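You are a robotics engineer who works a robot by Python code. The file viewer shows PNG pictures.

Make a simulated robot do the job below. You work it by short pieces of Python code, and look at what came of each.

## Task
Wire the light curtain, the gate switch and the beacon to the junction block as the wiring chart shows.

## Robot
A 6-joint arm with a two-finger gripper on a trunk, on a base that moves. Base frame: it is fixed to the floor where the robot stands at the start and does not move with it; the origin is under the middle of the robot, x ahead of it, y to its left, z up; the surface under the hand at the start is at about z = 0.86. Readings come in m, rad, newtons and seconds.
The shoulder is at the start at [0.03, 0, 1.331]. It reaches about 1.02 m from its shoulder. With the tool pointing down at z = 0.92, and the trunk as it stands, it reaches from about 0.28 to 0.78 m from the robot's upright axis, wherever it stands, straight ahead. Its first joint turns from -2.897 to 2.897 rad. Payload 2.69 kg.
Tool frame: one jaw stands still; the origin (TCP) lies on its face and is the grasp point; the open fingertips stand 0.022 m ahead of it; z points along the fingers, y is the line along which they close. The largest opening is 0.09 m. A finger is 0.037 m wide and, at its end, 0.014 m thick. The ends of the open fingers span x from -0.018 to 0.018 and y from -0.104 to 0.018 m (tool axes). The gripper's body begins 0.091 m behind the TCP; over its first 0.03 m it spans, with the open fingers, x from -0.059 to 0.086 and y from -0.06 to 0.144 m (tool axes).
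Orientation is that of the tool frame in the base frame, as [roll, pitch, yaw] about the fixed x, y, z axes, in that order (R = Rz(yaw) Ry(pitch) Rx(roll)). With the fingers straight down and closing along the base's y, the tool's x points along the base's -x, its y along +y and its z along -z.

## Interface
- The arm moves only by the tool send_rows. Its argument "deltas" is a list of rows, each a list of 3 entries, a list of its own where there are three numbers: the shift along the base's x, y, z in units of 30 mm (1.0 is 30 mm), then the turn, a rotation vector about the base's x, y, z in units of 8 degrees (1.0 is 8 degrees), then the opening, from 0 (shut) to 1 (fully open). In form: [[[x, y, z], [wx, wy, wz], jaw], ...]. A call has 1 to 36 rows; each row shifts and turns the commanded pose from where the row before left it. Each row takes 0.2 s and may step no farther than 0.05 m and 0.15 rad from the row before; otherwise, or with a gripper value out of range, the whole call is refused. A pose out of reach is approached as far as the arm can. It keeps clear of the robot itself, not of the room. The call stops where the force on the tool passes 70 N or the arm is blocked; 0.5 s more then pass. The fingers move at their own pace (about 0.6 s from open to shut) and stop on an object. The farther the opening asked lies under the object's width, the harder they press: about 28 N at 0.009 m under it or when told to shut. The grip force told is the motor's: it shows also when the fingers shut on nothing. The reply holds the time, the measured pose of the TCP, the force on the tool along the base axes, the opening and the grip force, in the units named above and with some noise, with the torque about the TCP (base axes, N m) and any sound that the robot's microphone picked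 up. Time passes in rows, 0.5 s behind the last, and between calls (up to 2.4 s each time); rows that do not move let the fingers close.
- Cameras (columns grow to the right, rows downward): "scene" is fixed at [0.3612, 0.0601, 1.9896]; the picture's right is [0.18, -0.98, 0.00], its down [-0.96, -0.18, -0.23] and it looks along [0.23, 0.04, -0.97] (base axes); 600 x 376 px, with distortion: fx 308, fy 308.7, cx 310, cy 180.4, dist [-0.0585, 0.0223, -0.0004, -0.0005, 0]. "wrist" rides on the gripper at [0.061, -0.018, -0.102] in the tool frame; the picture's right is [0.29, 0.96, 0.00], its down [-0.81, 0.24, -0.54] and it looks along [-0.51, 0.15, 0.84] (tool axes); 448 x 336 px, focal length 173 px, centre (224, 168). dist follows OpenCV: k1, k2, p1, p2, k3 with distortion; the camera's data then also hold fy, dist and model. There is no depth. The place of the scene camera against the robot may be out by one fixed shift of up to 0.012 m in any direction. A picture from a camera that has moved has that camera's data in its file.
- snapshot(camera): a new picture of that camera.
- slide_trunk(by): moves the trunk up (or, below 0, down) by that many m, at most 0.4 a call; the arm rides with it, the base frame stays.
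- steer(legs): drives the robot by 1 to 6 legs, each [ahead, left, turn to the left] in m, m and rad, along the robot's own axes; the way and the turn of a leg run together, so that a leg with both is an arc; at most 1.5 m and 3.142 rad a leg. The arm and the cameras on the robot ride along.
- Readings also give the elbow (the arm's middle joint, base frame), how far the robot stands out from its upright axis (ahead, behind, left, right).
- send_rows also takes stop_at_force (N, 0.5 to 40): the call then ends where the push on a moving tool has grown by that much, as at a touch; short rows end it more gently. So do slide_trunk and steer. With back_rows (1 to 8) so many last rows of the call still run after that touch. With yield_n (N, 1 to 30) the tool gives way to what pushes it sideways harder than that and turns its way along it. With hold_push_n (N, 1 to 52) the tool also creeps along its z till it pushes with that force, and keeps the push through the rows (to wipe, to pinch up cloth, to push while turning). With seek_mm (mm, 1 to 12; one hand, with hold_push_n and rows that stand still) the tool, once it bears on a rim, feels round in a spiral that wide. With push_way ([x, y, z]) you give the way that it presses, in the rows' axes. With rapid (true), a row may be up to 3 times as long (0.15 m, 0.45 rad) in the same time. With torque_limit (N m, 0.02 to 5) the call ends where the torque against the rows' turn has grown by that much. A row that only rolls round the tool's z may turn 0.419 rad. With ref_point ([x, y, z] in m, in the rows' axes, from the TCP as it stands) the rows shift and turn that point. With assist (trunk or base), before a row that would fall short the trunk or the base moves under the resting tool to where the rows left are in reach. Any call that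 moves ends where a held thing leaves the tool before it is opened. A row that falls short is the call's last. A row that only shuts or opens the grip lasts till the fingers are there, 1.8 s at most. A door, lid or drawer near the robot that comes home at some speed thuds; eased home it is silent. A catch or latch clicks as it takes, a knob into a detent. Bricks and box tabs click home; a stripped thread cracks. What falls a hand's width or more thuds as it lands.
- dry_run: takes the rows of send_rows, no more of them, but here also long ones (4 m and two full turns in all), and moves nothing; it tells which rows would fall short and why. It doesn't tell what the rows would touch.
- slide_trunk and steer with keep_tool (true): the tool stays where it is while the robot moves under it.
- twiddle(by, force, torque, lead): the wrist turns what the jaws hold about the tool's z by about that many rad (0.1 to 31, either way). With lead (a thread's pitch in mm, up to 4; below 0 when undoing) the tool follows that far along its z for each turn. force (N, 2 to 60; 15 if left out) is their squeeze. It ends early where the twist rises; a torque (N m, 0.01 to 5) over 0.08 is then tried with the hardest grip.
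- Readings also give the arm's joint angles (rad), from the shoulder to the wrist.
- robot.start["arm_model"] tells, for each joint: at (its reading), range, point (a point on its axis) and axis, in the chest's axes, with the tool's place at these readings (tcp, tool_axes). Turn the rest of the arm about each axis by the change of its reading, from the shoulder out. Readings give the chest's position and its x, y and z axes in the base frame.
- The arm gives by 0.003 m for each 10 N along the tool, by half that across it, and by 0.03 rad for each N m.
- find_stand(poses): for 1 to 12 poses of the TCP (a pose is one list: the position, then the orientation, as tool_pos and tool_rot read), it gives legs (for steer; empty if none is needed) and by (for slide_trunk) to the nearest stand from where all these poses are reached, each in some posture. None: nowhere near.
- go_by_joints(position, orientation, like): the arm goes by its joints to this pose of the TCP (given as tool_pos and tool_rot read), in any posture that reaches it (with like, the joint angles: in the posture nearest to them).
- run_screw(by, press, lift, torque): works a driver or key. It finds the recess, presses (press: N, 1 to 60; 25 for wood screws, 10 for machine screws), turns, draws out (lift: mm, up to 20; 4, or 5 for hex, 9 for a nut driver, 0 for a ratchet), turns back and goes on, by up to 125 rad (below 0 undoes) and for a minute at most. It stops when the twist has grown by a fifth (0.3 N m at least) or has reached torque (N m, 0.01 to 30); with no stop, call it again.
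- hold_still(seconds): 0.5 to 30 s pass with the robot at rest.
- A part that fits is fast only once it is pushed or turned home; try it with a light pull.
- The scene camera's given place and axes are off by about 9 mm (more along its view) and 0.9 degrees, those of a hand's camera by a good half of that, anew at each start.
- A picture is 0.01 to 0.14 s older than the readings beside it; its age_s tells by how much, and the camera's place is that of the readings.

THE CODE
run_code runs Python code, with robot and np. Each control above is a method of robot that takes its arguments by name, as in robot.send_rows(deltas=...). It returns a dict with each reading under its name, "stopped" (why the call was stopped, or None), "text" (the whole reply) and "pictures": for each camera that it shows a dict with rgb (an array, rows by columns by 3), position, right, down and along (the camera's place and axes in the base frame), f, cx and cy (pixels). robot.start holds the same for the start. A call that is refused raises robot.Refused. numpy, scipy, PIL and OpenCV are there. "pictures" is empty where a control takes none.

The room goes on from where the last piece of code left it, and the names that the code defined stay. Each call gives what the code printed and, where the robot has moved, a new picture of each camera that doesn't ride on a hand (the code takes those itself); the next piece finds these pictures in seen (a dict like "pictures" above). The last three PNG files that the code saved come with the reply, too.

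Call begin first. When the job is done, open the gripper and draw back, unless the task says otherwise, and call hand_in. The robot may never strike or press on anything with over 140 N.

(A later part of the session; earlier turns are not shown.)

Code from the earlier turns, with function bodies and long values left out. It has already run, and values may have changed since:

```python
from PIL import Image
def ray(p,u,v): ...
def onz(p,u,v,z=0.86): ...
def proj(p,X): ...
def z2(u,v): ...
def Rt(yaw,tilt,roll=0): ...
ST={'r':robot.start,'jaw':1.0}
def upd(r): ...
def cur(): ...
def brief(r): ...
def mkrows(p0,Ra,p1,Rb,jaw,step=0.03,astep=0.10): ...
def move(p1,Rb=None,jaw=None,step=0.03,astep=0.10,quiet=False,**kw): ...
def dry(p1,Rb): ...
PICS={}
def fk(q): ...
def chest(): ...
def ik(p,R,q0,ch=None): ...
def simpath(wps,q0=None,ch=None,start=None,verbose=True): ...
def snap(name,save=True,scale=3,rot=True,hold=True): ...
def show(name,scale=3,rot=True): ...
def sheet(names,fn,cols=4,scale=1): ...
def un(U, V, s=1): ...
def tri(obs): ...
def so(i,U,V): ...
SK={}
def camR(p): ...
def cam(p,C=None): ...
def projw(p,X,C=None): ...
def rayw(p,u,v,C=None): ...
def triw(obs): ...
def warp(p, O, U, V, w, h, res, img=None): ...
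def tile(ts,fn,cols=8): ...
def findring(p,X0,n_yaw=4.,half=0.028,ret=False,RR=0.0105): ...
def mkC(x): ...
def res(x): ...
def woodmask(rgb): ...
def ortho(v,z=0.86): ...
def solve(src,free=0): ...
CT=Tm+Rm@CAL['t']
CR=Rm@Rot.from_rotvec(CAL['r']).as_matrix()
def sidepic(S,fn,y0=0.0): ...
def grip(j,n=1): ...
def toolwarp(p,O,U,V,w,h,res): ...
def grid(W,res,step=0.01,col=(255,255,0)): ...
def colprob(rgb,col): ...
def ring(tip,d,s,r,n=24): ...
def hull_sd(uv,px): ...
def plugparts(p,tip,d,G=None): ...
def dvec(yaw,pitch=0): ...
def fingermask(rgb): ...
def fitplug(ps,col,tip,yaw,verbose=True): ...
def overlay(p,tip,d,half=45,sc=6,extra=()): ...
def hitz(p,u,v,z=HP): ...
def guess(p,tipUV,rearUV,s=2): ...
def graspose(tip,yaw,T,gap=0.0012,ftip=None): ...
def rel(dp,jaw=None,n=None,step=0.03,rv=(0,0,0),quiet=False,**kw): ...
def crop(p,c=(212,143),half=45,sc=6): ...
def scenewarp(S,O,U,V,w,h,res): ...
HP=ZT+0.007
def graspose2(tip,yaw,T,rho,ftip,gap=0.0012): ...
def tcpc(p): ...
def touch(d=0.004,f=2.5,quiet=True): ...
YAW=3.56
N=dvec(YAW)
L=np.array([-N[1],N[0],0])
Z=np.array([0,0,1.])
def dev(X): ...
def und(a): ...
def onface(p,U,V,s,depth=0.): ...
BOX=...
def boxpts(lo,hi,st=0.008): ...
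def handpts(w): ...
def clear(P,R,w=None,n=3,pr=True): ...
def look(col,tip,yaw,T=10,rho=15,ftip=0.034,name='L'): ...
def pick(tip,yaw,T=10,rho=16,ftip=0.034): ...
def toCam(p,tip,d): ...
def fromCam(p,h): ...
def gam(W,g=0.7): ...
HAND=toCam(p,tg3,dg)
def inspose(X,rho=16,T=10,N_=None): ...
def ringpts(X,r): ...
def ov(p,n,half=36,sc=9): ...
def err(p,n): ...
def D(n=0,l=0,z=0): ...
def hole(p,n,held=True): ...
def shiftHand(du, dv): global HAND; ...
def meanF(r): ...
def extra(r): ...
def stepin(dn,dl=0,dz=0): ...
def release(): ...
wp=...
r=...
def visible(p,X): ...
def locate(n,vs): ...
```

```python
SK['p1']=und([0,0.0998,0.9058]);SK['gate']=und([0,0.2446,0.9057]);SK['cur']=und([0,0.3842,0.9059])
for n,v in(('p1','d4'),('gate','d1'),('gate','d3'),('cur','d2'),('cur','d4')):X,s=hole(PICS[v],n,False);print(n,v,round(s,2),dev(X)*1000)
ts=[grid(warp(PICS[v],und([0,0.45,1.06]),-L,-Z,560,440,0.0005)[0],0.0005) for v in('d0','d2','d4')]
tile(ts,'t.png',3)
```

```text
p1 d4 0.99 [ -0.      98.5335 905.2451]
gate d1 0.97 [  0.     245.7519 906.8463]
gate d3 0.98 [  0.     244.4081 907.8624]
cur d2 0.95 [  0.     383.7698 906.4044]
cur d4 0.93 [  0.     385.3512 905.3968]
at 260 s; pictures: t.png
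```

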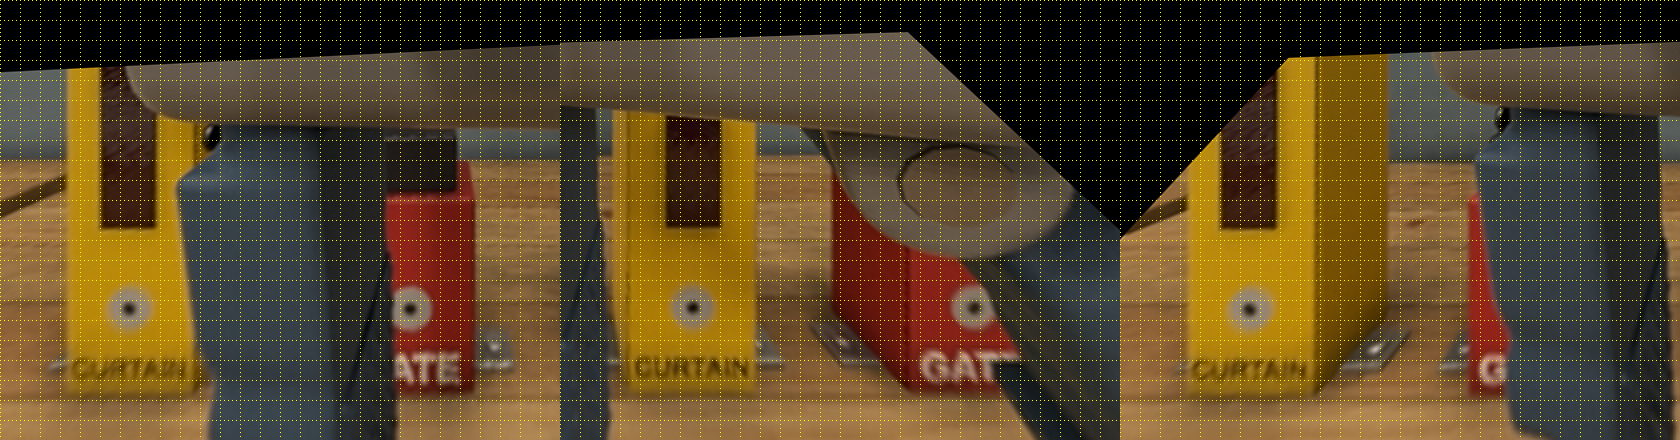

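```python
BOX['curtain']=([-0.001,0.351,0.86],[0.06,0.417,1.15]);BOX['gate']=([0,0.212,0.86],[0.055,0.277,0.964])
P,R=graspose2(np.array([0.516,0.287,HP]),84,12,16,0.038);tipt=R.T@(np.array([0.516,0.287,HP])-P)+[0,0.002,0]
for n in('cur','gate'):
  for rho in(30,35,40,45):
    R=Rt(YAW,12,rho);Pp=SK[n]+0.013*N-R@tipt;print(n,rho,end=' ');clear(Pp,R,0.025,n=7)
simpath([([0.50,0.3,1.0],Rt(84,0))])
move([0.50,0.30,1.0],Rt(84,0),jaw=0.35,quiet=True)
tP2,yP2=look('purple',np.array([0.516,0.287,HP]),84,T=12,rho=16,ftip=0.036)
```

```text
cur 30 [(1.1, 'box', 'curtain'), (2.4, 'tip', 'curtain'), (2.8, 'fixed', 'curtain'), (3.8, 'pod', 'curtain'), (4.0, 'moving', 'curtain'), (11.2, 'wrist', 'curtain'), (16.7, 'body', 'curtain')]
cur 35 [(2.4, 'tip', 'curtain'), (2.8, 'fixed', 'curtain'), (3.8, 'pod', 'curtain'), (4.0, 'moving', 'curtain'), (10.3, 'box', 'curtain'), (17.1, 'body', 'curtain'), (17.7, 'body', 'gate')]
cur 40 [(2.4, 'tip', 'curtain'), (2.8, 'fixed', 'curtain'), (3.8, 'pod', 'curtain'), (4.0, 'moving', 'curtain'), (17.7, 'body', 'gate'), (18.2, 'box', 'key'), (19.2, 'box', 'curtain')]
cur 45 [(2.4, 'tip', 'curtain'), (2.8, 'fixed', 'curtain'), (3.8, 'pod', 'curtain'), (3.9, 'moving', 'curtain'), (7.8, 'box', 'gatehead'), (11.5, 'box', 'key'), (15.9, 'wrist', 'gatehead')]
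gate 30 [(3.4, 'tip', 'gate'), (3.8, 'fixed', 'gate'), (5.0, 'moving', 'gate'), (14.7, 'fixed', 'gatehead'), (16.4, 'box', 'key'), (17.3, 'box', 'gatehead'), (24.7, 'moving', 'block')]
gate 35 [(3.4, 'tip', 'gate'), (3.8, 'fixed', 'gate'), (5.0, 'moving', 'gate'), (14.7, 'fixed', 'gatehead'), (19.2, 'box', 'gatehead'), (19.4, 'body', 'block'), (23.3, 'moving', 'block')]
gate 40 [(3.4, 'tip', 'gate'), (3.8, 'fixed', 'gate'), (5.0, 'moving', 'gate'), (14.8, 'fixed', 'gatehead'), (17.7, 'body', 'block'), (22.6, 'moving', 'block'), (23.6, 'box', 'gatehead')]
gate 45 [(3.4, 'tip', 'gate'), (3.8, 'fixed', 'gate'), (5.0, 'moving', 'gate'), (15.1, 'fixed', 'gatehead'), (17.7, 'body', 'block'), (22.1, 'moving', 'block'), (26.9, 'pod', 'key')]
[0.5 0.3 1. ] q [-0.05  0.24  0.    1.81  0.    1.09 -1.42] maxstep 0.13 min|q6| 0.84 err 0.0000 
[(93.8, 'moving', 'block'), (122.9, 'body', 'block'), (149.8, 'cam', 'block')]
plug tip [0.5151 0.2873] yaw 83.2 rms 0.105
[(76.6, 'moving', 'block'), (80.0, 'body', 'block'), (102.2, 'cam', 'table')]
plug tip [0.5148 0.2879] yaw 83.0 rms 0.079
plug tip [0.5149 0.2876] yaw 83.1 rms 0.104
at 268 s; pictures: scene, t.png, L1.png
```

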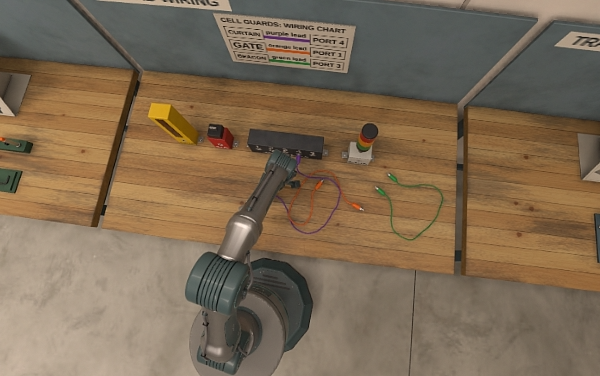

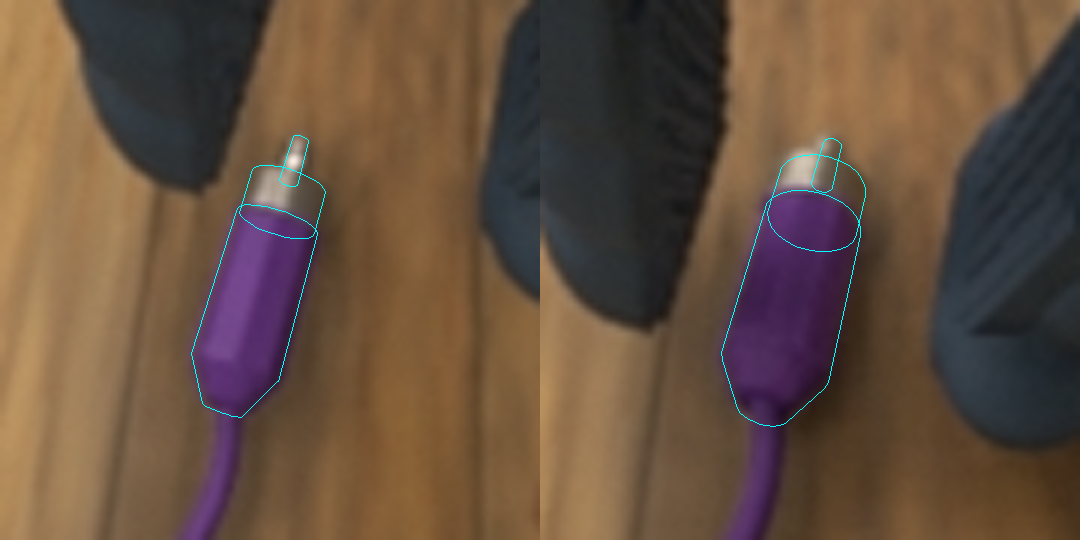

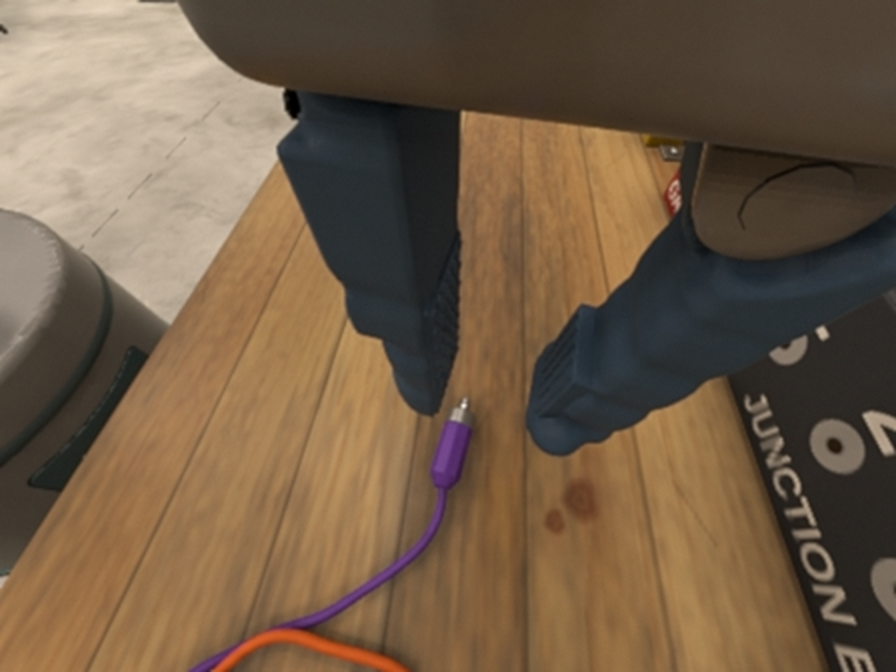

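```python
HAND0=HAND
pick(tP2,yP2,T=12,rho=17,ftip=0.036)
def handinit(T):
    # first guess of the plug in the hand: lying on the bench at the time of g2
    p=PICS['g2'];t,d=fromCam(p,HAND0);t=hitz(p,*projw(p,t));d=d*[1,1,0];d/=np.linalg.norm(d);return t,d
t,d=handinit(12)
tile([gam(overlay(PICS['g2'],t,d,half=36,sc=9)),gam(crop(PICS['g2'],c=tuple(projw(PICS['g2'],t-0.025*d).astype(int)),half=36,sc=9))],'t2.png',2)
```

```text
[(73.9, 'body', 'block'), (75.9, 'moving', 'block'), (83.0, 'cam', 'table')]
touch z 0.8854 F [-0.1, -0.8, 1.6] w 0.022 gf 0.0 stopped
touch z 0.883 F [-0.3, 0.6, 0.4] w 0.0161 gf 0.1 free
touch z 0.8834 F [0.4, -0.3, 1.7] w 0.014 gf 3.3 stopped
0.0141 12.6
0.0131 28.4 [0.0, 0.3, 0.8]
lifted 0.0131 28.3
at 281 s; pictures: scene, t.png, t2.png
```

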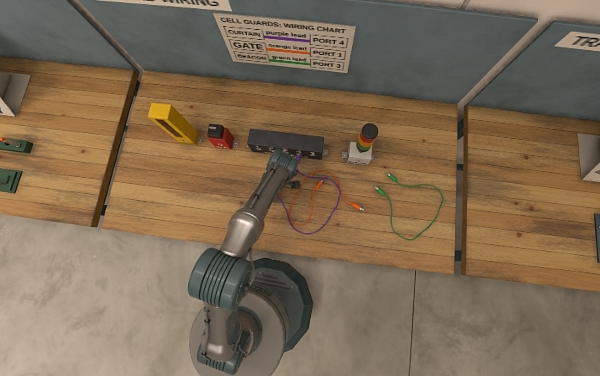

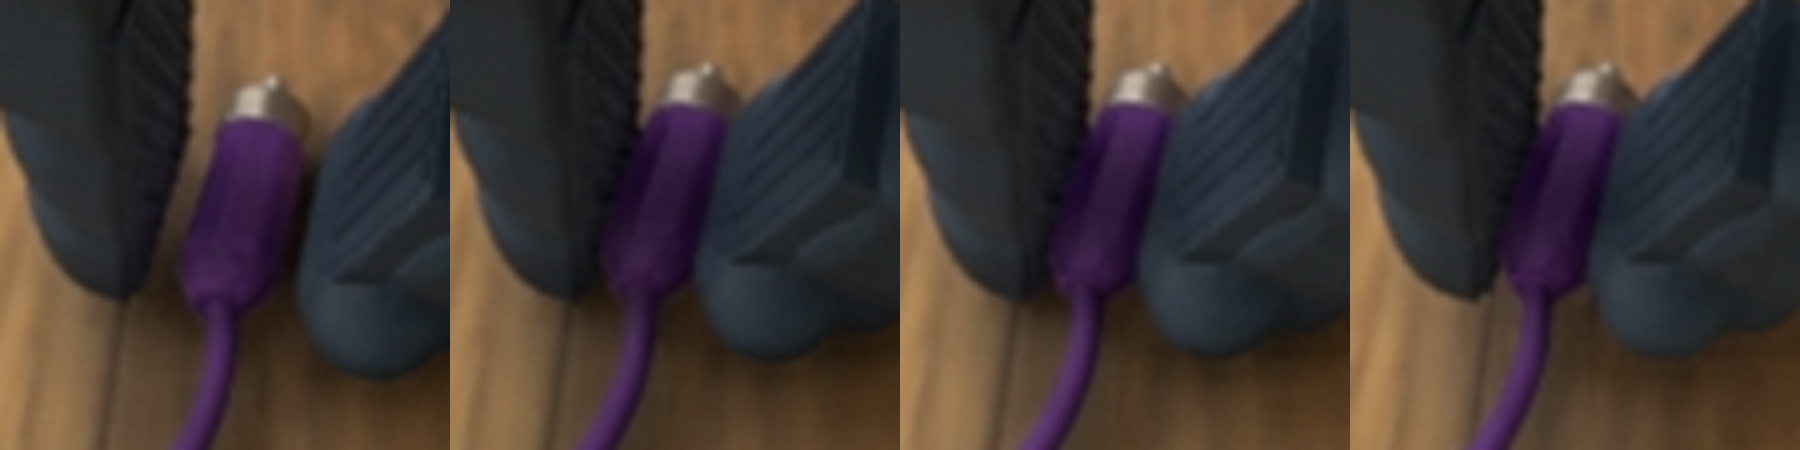

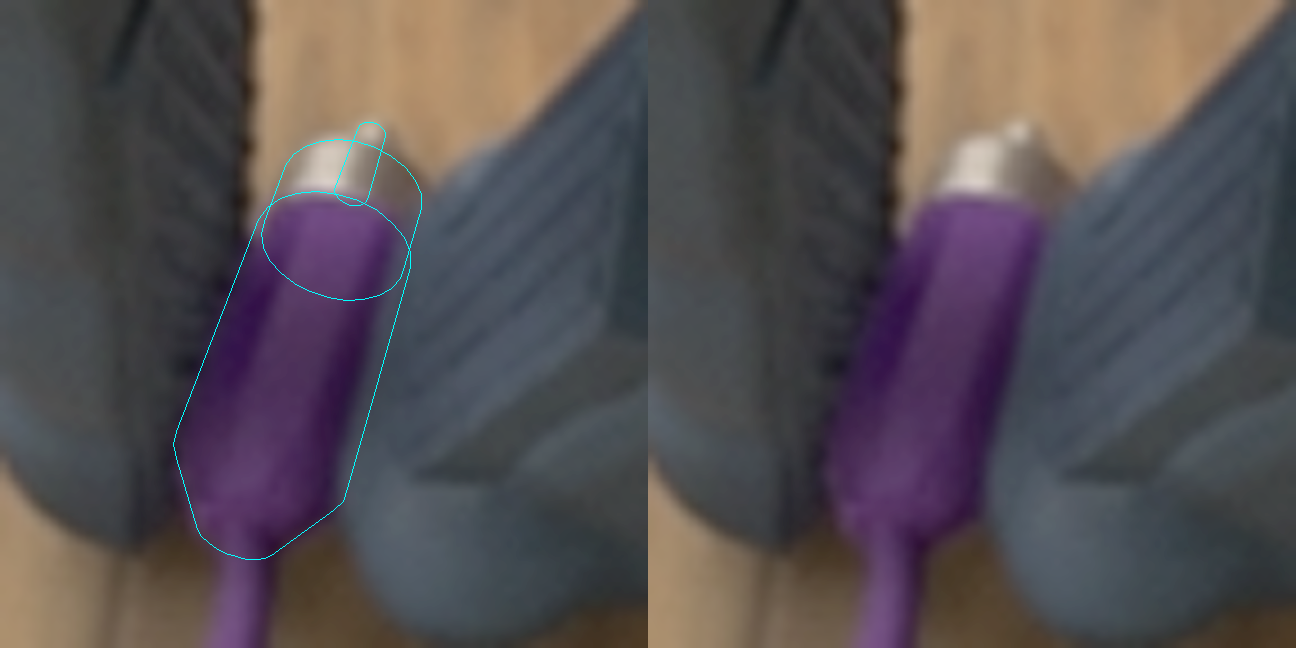

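```python
HAND=toCam(PICS['g2'],t,d);shiftHand(0.3,0);print(CT+CR@HAND[0],CR@HAND[1])
Pc,Rc_=inspose(SK['cur']-0.025*N,rho=38,T=12)
p0,Ra=cur()
wp=[(p0+[0,0,0.05],Ra),([0.47,0.18,1.05],Rt(70,12,16)),([0.47,0.14,1.2],Rt(50,12,16)),([0.48,0.2,1.28],Rt(35,12,16)),([0.50,0.38,1.25],Rt(20,12,20)),([0.53,0.53,1.10],Rt(8,12,30)),(Pc+[-0.03,0,0.04],Rc_),(Pc,Rc_)]
simpath(wp)
for w_ in wp:clear(*w_,0.014,n=1)
for w_ in wp[:4]:r=move(*w_,step=0.015,astep=0.06,quiet=True);print(r['grip_width'],r['wrist_force'],r['stopped'],extra(r))
snap('a',scale=2)
def sc(box=(130,80,470,280),s=4,fn='s.png'):
    S=robot.snapshot(camera='scene')['pictures']['scene']
    Image.fromarray(S['rgb']).crop(box).resize(((box[2]-box[0])*s,(box[3]-box[1])*s),Image.LANCZOS).save(fn);return S
sc();
```

```text
[-0.0335 -0.0079  0.0222] [-0.9789 -0.0202  0.2034]
[0.5063 0.2533 0.9443] q [ 0.14  0.48  0.    1.66  0.21  1.32 -1.64] maxstep 0.05 min|q6| 1.26 err 0.0000 
[0.47 0.18 1.05] q [ 0.32  0.3   0.    1.62  0.22  1.49 -1.56] maxstep 0.04 min|q6| 1.35 err 0.0000 
[0.47 0.14 1.2 ] q [ 0.43  0.27  0.    1.27  0.29  1.81 -1.23] maxstep 0.07 min|q6| 1.54 err 0.0000 
[0.48 0.2  1.28] q [ 0.33  0.23  0.    1.1   0.35  1.89 -0.81] maxstep 0.11 min|q6| 1.83 err 0.0000 
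[0.5  0.38 1.25] q [-0.03  0.14  0.    1.31  0.39  1.58 -0.26] maxstep 0.08 min|q6| 1.58 err 0.0000 
[0.53 0.53 1.1 ] q [-0.27  0.23  0.    1.65  0.56  1.03 -0.05] maxstep 0.07 min|q6| 1.03 err 0.0000 
[0.557  0.6023 0.962 ] q [-0.34  0.45  0.    1.77  0.93  0.71 -0.33] maxstep 0.08 min|q6| 0.71 err 0.0000 
[0.587  0.6023 0.922 ] q [-0.33  0.56  0.    1.71  0.97  0.7  -0.4 ] maxstep 0.06 min|q6| 0.70 err 0.0000 
[(89.1, 'moving', 'block')]
[(177.9, 'moving', 'block')]
[(222.5, 'moving', 'lamp')]
[(289.4, 'moving', 'lamp')]
[(238.0, 'fixed', 'curtain')]
[(104.5, 'fixed', 'curtain')]
[(54.4, 'box', 'curtain')]
[(28.2, 'box', 'curtain')]
0.0131 [-0.8, -0.2, -0.3] None []
0.0131 [0.6, 0.5, 0.0] None []
0.0131 [-0.2, 0.2, -0.9] None []
0.0131 [-1.4, 0.0, -1.4] None []
at 289 s; pictures: scene, a.png, s.png
```

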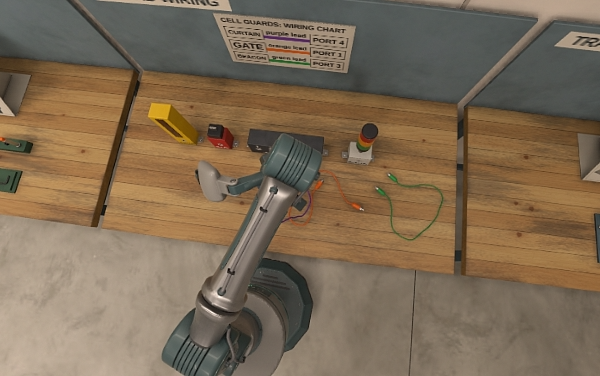

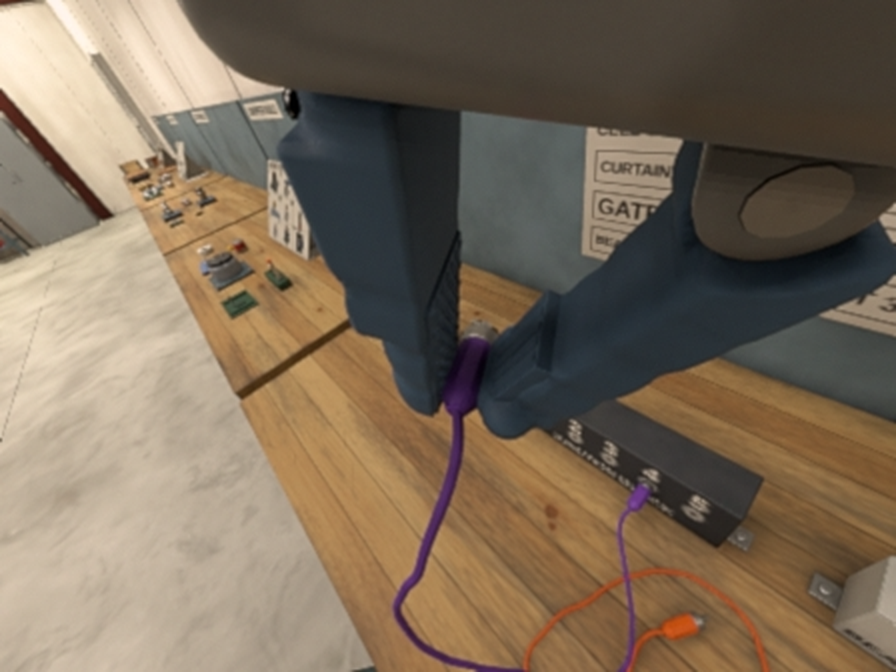

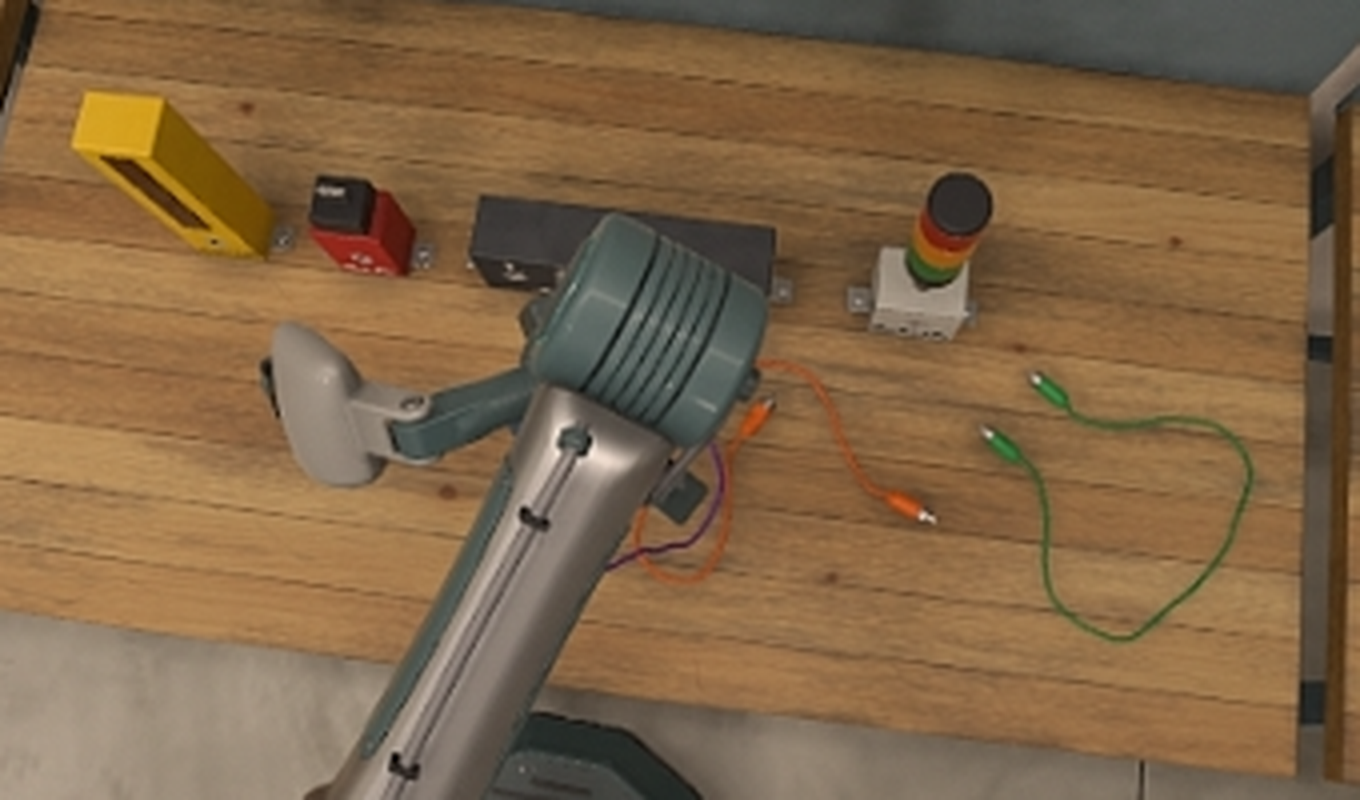

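```python
for w_ in wp[4:]:
    r=move(*w_,step=0.012,astep=0.05,quiet=True);print(r['grip_width'],r['wrist_force'],r['stopped'],extra(r))
    if r['stopped']:break
p=snap('i0',scale=2);e=err(p,'cur');tile(ov(p,'cur',40,10),'t.png',2);sc();
```

```text
0.0131 [-0.2, 0.1, -0.3] None []
0.0131 [-0.1, -1.1, 0.4] None []
0.0131 [0.0, -0.6, 0.2] None []
0.0131 [-1.1, -0.7, -0.7] None []
score 0.97 hole-SK [-0.      0.2838  0.852 ] tip-hole mm [-25.7444  -0.4348  -0.0826]
at 303 s; pictures: scene, i0.png, t.png, s.png
```

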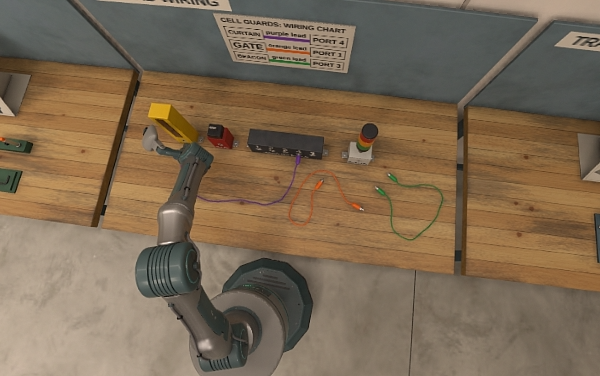

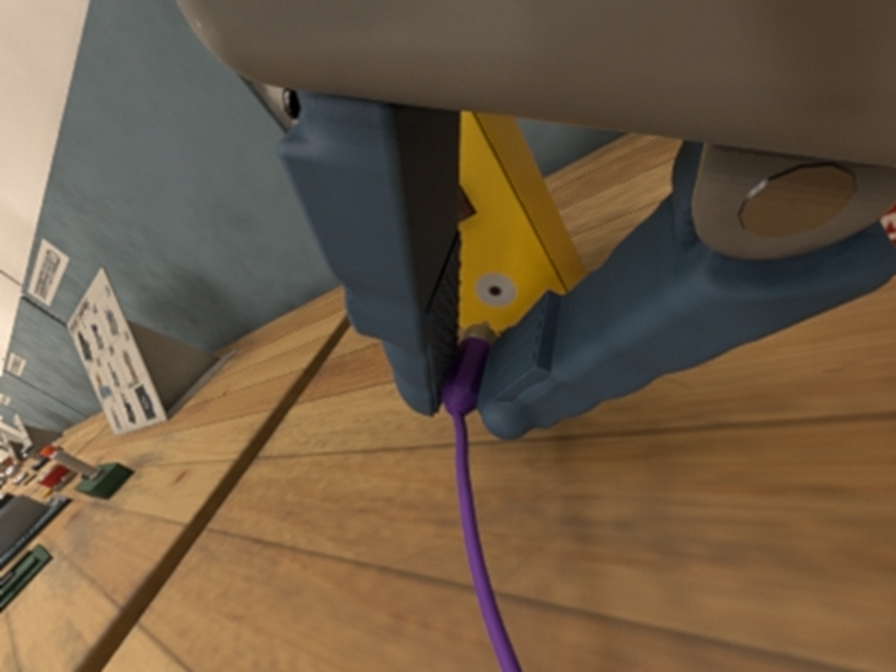

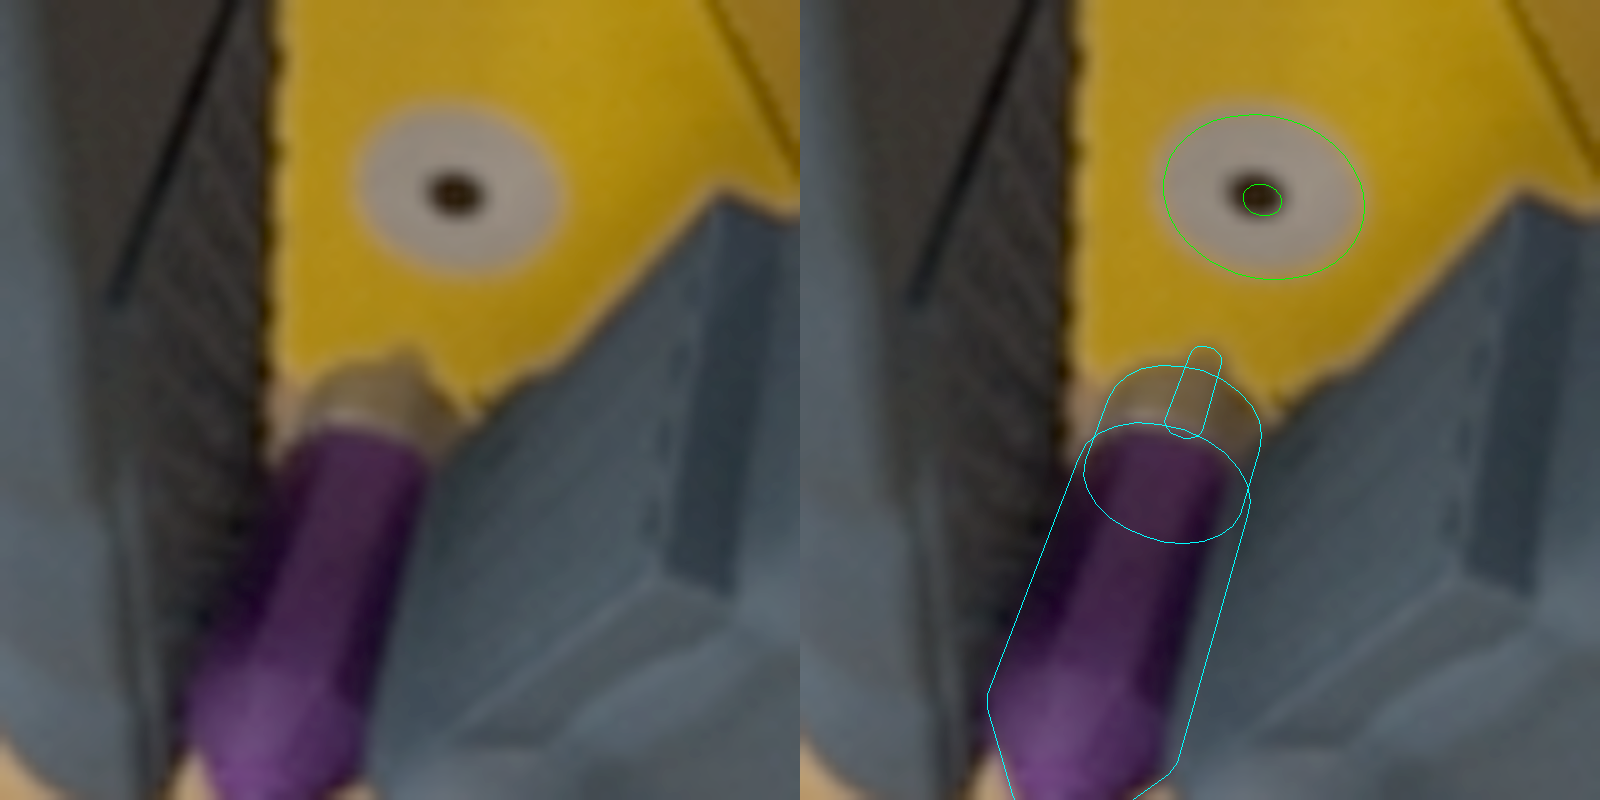

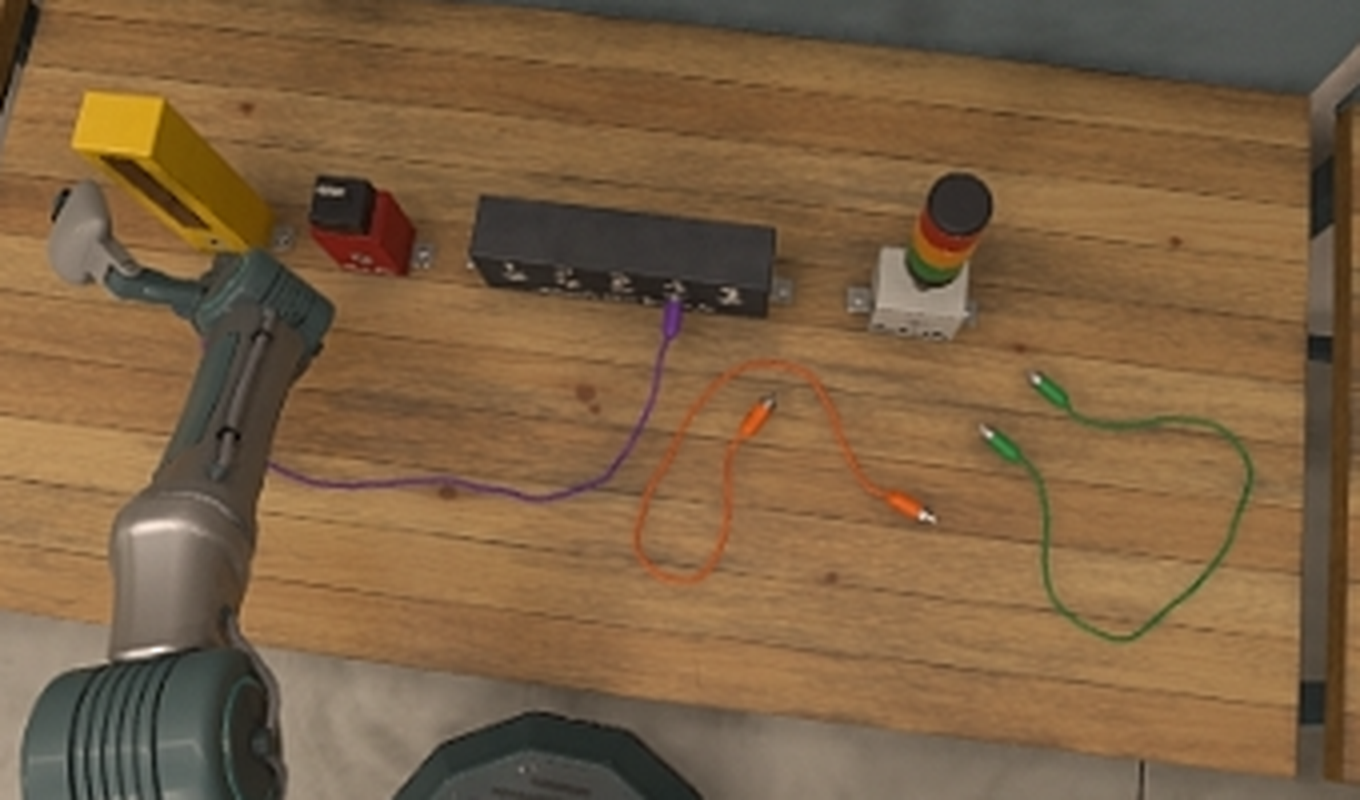

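```python
def approach(n):
    p=PICS['i0'];e=err(p,n)
    r=rel(D(-e[0]-0.012,-e[1],-e[2]),step=0.003,quiet=True,stop_at_force=5);assert not r['stopped'],r['stopped']
    p=snap('i1',save=False);e=err(p,n)
    r=rel(D(-e[0]-0.004,-e[1]*.8,-e[2]*.8),step=0.002,quiet=True,stop_at_force=5);assert not r['stopped'],r['stopped']
    p=snap('i2',save=False);e=err(p,n)
    for k in range(3):
        if np.hypot(e[1],e[2])<0.0008:break
        rel(D(0,-e[1]*.7,-e[2]*.7),quiet=True);p=snap('i2',save=False);e=err(p,n)
    t1=ov(p,n)
    r=rel(D(0.013),step=0.001,stop_at_force=4,quiet=True);print(r['stopped'])
    p=snap('i4',save=False);e=err(p,n);print(meanF(ST['r']))
    tile(t1+ov(p,n),'t.png',2)
approach('cur')
```

```text
score 0.97 hole-SK [-0.      0.2838  0.852 ] tip-hole mm [-25.7444  -0.4348  -0.0826]
score 0.96 hole-SK [-0.     -0.0987 -0.434 ] tip-hole mm [-11.7938   0.1546   0.6236]
score 0.91 hole-SK [ 0.     -0.5179 -1.0482] tip-hole mm [-3.2232  0.7279  0.1694]
stopped in row 5: the force on the tool changed by as much as was asked; the commanded pose now lies on the row's line, as far along as the tool got
score 0.89 hole-SK [-0.     -1.9444  0.2273] tip-hole mm [-1.2241  0.9817  0.0398]
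[-2.31 -0.31  0.18]
at 309 s; pictures: scene, t.png
```

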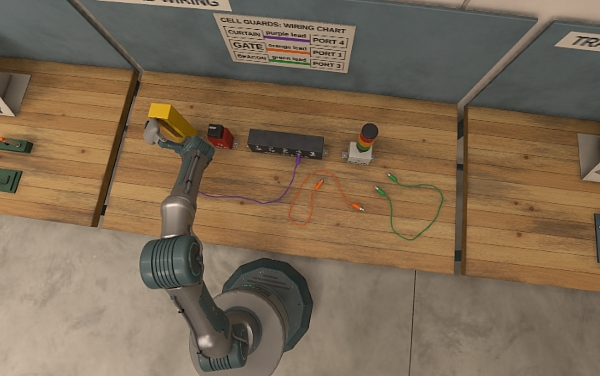

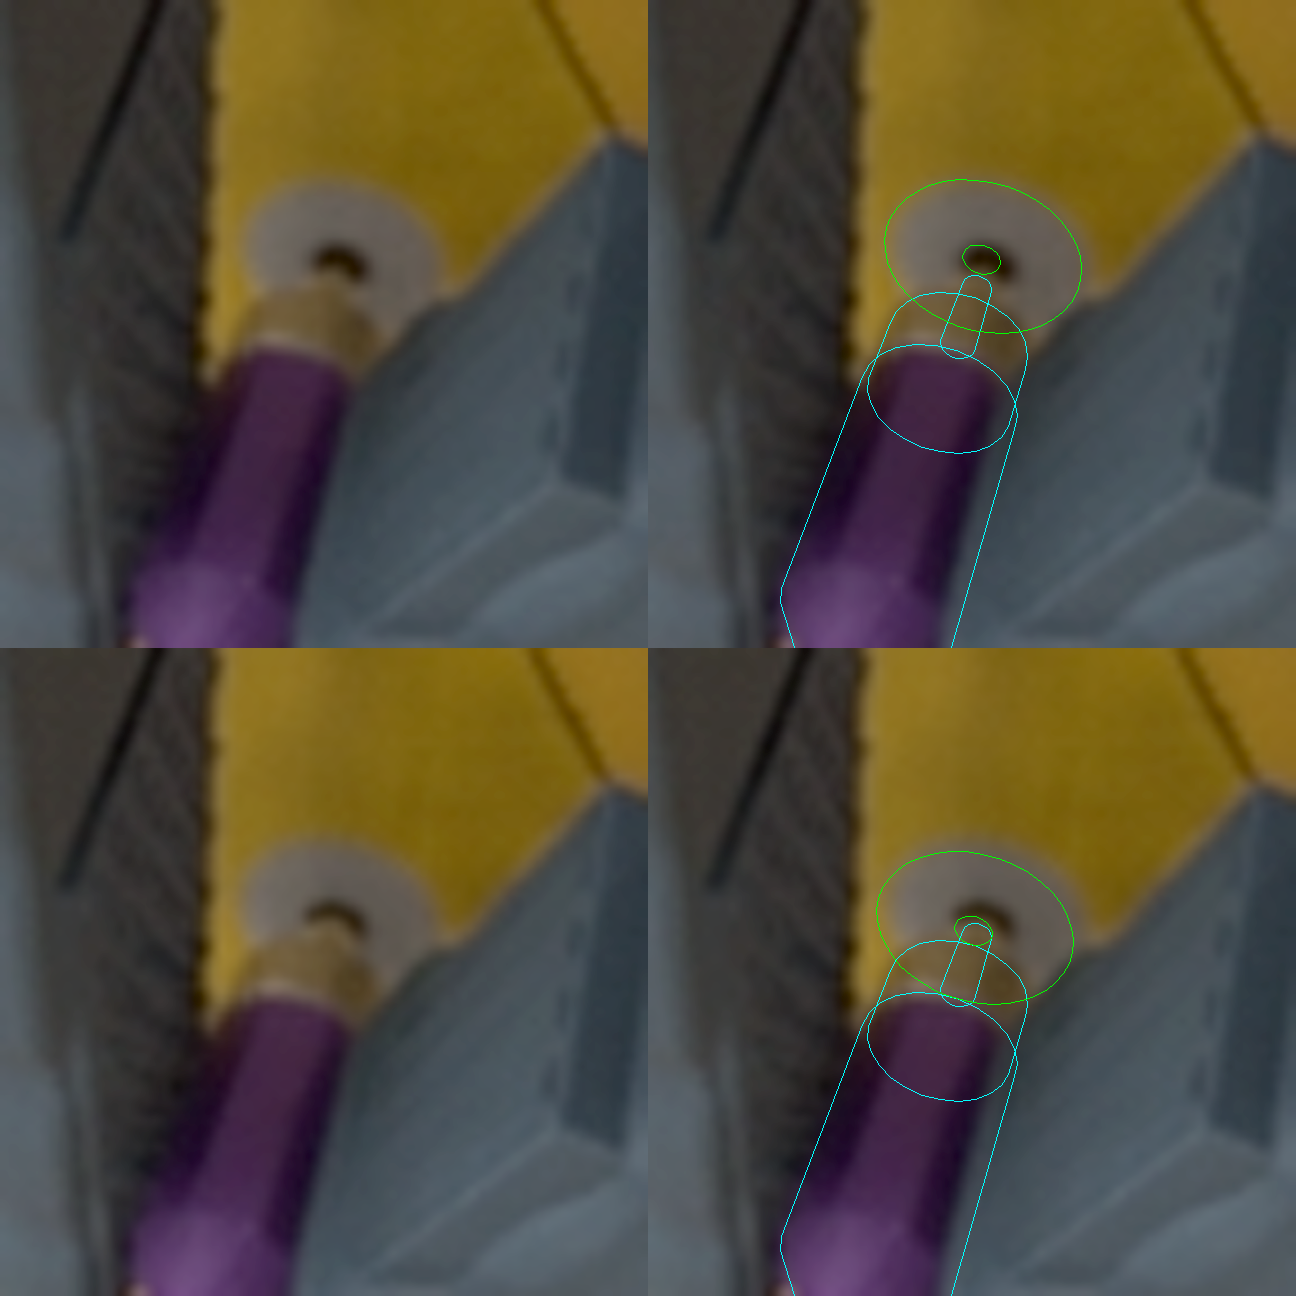

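```python
def fixdepth(p,n,target=0.0):
    global HAND
    o,Rc=cam(p);d=Rc@HAND[0];k=((SK[n]+target*N-o)@N)/(d@N);HAND=(HAND[0]*k,HAND[1]);print('scale',k)
fixdepth(PICS['i4'],'cur',0.0002);e=err(PICS['i4'],'cur')
def retry(n,e):
    rel(D(-0.003),step=0.0015,quiet=True);rel(D(0,-e[1],-e[2]),quiet=True)
    p=snap('i2',save=False);e=err(p,n)
    for k in range(3):
        if np.hypot(e[1],e[2])<0.0007:break
        rel(D(0,-e[1]*.7,-e[2]*.7),quiet=True);p=snap('i2',save=False);e=err(p,n)
    t1=ov(p,n)
    r=rel(D(0.013),step=0.001,stop_at_force=4,quiet=True);print(r['stopped'])
    p=snap('i4',save=False);e=err(p,n);print(meanF(ST['r']))
    tile(t1+ov(p,n),'t.png',2)
retry('cur',e)
```

```text
scale 1.0120645871278373
score 0.89 hole-SK [-0.     -1.9444  0.2273] tip-hole mm [ 0.2     1.9344 -0.9217]
score 0.86 hole-SK [ 0.      0.0566 -0.1549] tip-hole mm [-3.4879 -0.2712 -0.4614]
stopped in row 5: the force on the tool changed by as much as was asked; the commanded pose now lies on the row's line, as far along as the tool got
score 0.86 hole-SK [-0.     -0.2343  0.3524] tip-hole mm [-0.7019  0.4703 -0.042 ]
[-2.95  0.59 -0.93]
at 313 s; pictures: scene, t.png
```

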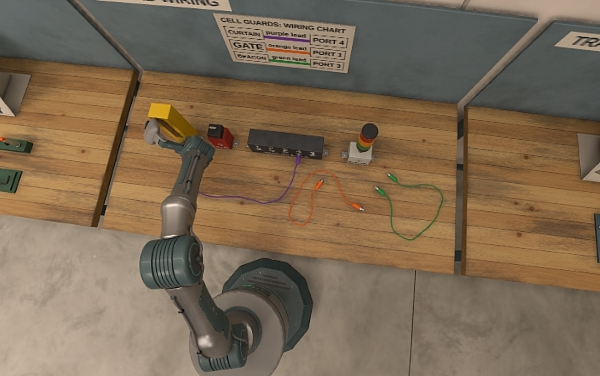

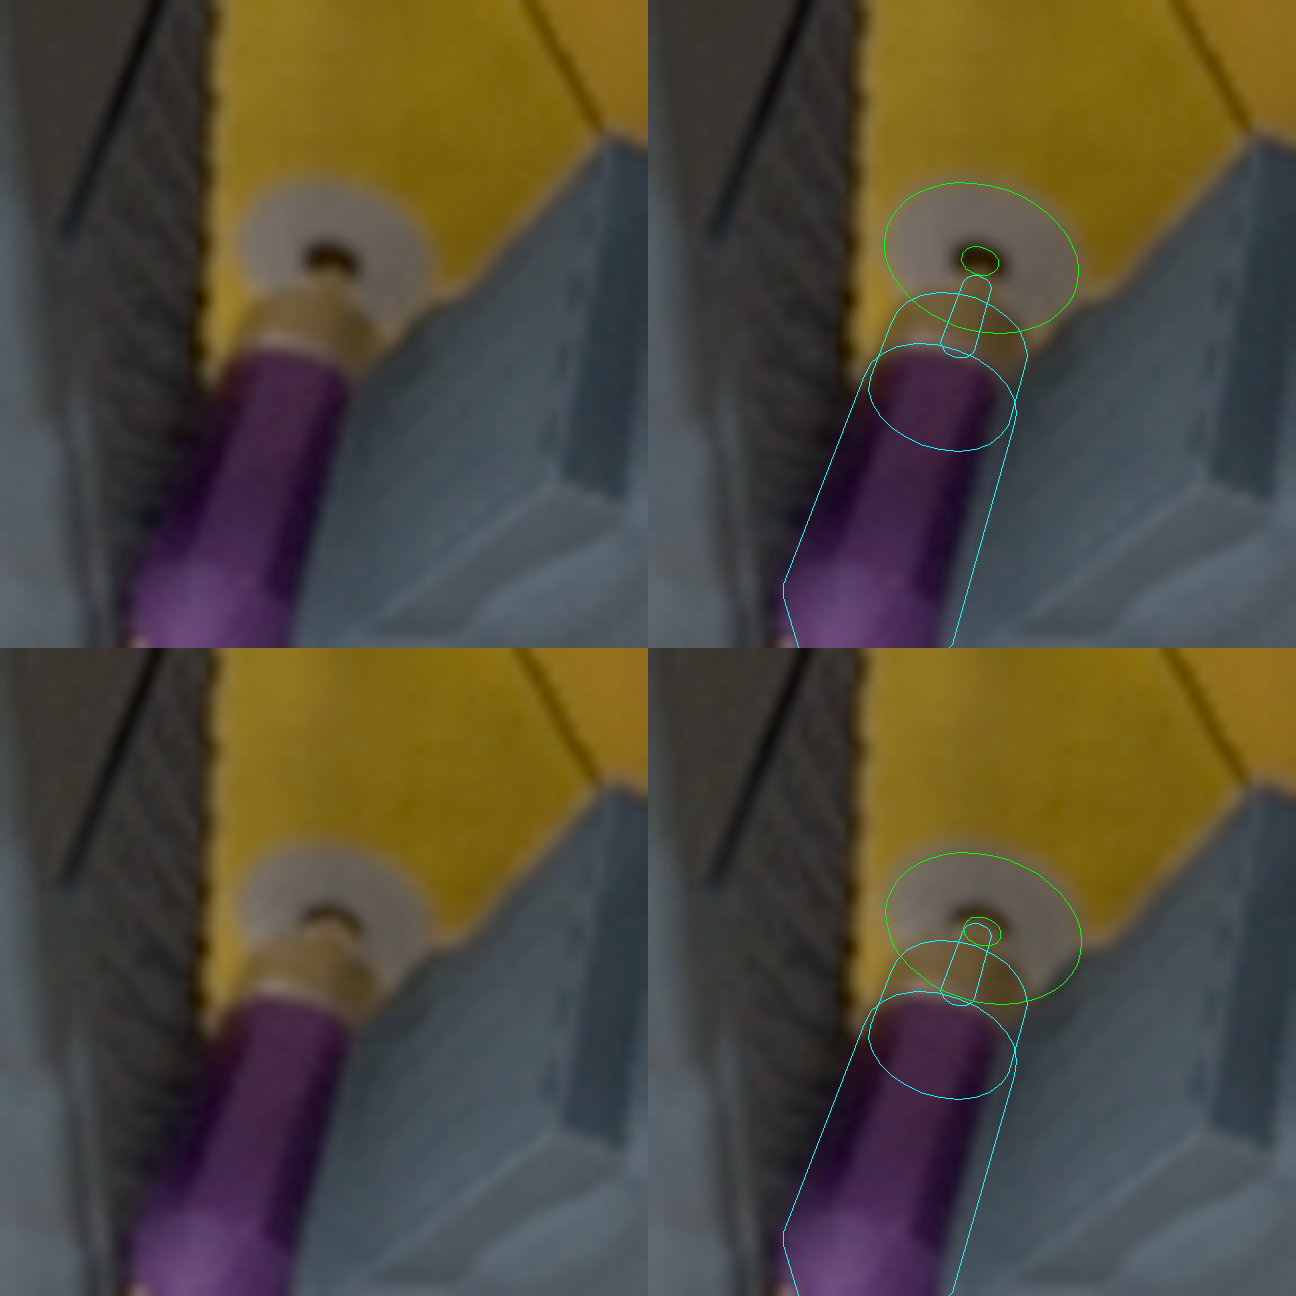

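```python
Ts=[];Fs=[]
for i in range(6):
    r=upd(robot.hold_still(seconds=0.5));Ts.append(r['ft_torque']);Fs.append(meanF(r))
Tq=np.mean(Ts,0);F=np.mean(Fs,0);p0,R=cur()
print('F',F,'T',Tq,'lever (tool)',R.T@np.cross(F,Tq)/(F@F))
tt=R@(CT+CR@HAND[0]);print('if at pin',np.cross(tt,F),'if at box',np.cross(R@[-0.059,0.017,-0.091],F))
clear(p0,R,0.013,n=5)
```

```text
F [-3.7617  0.5167 -1.2767] T [-0.1483 -0.6467  0.1083] lever (tool) [ 0.0204  0.1288 -0.1055]
if at pin [-0.0003  0.1123  0.0462] if at box [ 0.011  -0.2903 -0.1499]
[(16.8, 'box', 'curtain'), (17.1, 'moving', 'curtain'), (17.1, 'tip', 'curtain'), (17.5, 'fixed', 'curtain'), (20.3, 'pod', 'curtain')]
at 316 s; pictures: scene
```

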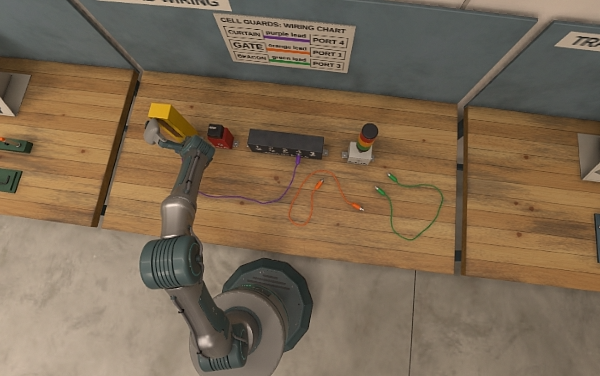

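```python
rel(D(-0.035),step=0.005,quiet=True)
HAND=(HAND[0]/1.0120645871278373,HAND[1])
_hp=handpts
def handpts(w):
    H=_hp(w);H['pod']=boxpts([-.06,.07,-.17],[.02,.15,-.091]);H['podarm']=boxpts([-.015,.02,-.19],[.015,.1,-.13]);H['box']=boxpts([-.05,-.017,-.135],[-.02,.017,-.09]);return H
# neighbour bench edge: seen in d2 and d1
p=PICS['d2'];show('d2',3)
for n in('cur',):
  for rho in(-15,-20,-25,-30):
    Pp,R=inspose(SK[n]+0.013*N,rho=rho,T=12);print(n,rho,end=' ');clear(Pp,R,0.025,n=7)
    X=handpts(0.02)['pod']@R.T+Pp;print('   pod lowest',X[X[:,2].argmin()],'ymax',X[:,1].max())
show('d1',3)
```

```text
cur -15 [(-7.5, 'box', 'curtain'), (2.0, 'tip', 'curtain'), (2.3, 'fixed', 'curtain'), (2.7, 'moving', 'curtain'), (7.9, 'wrist', 'curtain'), (14.5, 'body', 'curtain'), (47.1, 'podarm', 'curtain')]
   pod lowest [0.5727 0.7822 0.962 ] ymax 0.8114284102093001
cur -20 [(-2.8, 'box', 'curtain'), (2.0, 'tip', 'curtain'), (2.3, 'fixed', 'curtain'), (2.7, 'moving', 'curtain'), (7.9, 'wrist', 'curtain'), (14.5, 'body', 'curtain'), (55.2, 'podarm', 'curtain')]
   pod lowest [0.5724 0.7864 0.9463] ymax 0.8233759985989186
cur -25 [(2.0, 'tip', 'curtain'), (2.3, 'fixed', 'curtain'), (2.3, 'moving', 'curtain'), (5.8, 'box', 'curtain'), (7.9, 'wrist', 'curtain'), (14.5, 'body', 'curtain'), (61.6, 'cam', 'curtain')]
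   pod lowest [0.5722 0.7892 0.9304] ymax 0.8336962421285758
cur -30 [(2.0, 'tip', 'curtain'), (2.3, 'fixed', 'curtain'), (2.3, 'moving', 'curtain'), (14.5, 'body', 'curtain'), (14.9, 'box', 'curtain'), (19.1, 'wrist', 'curtain'), (53.6, 'pod', 'table')]
   pod lowest [0.5722 0.7906 0.9143] ymax 0.8423105975134776
at 318 s; pictures: scene, d2.png, d1.png
```

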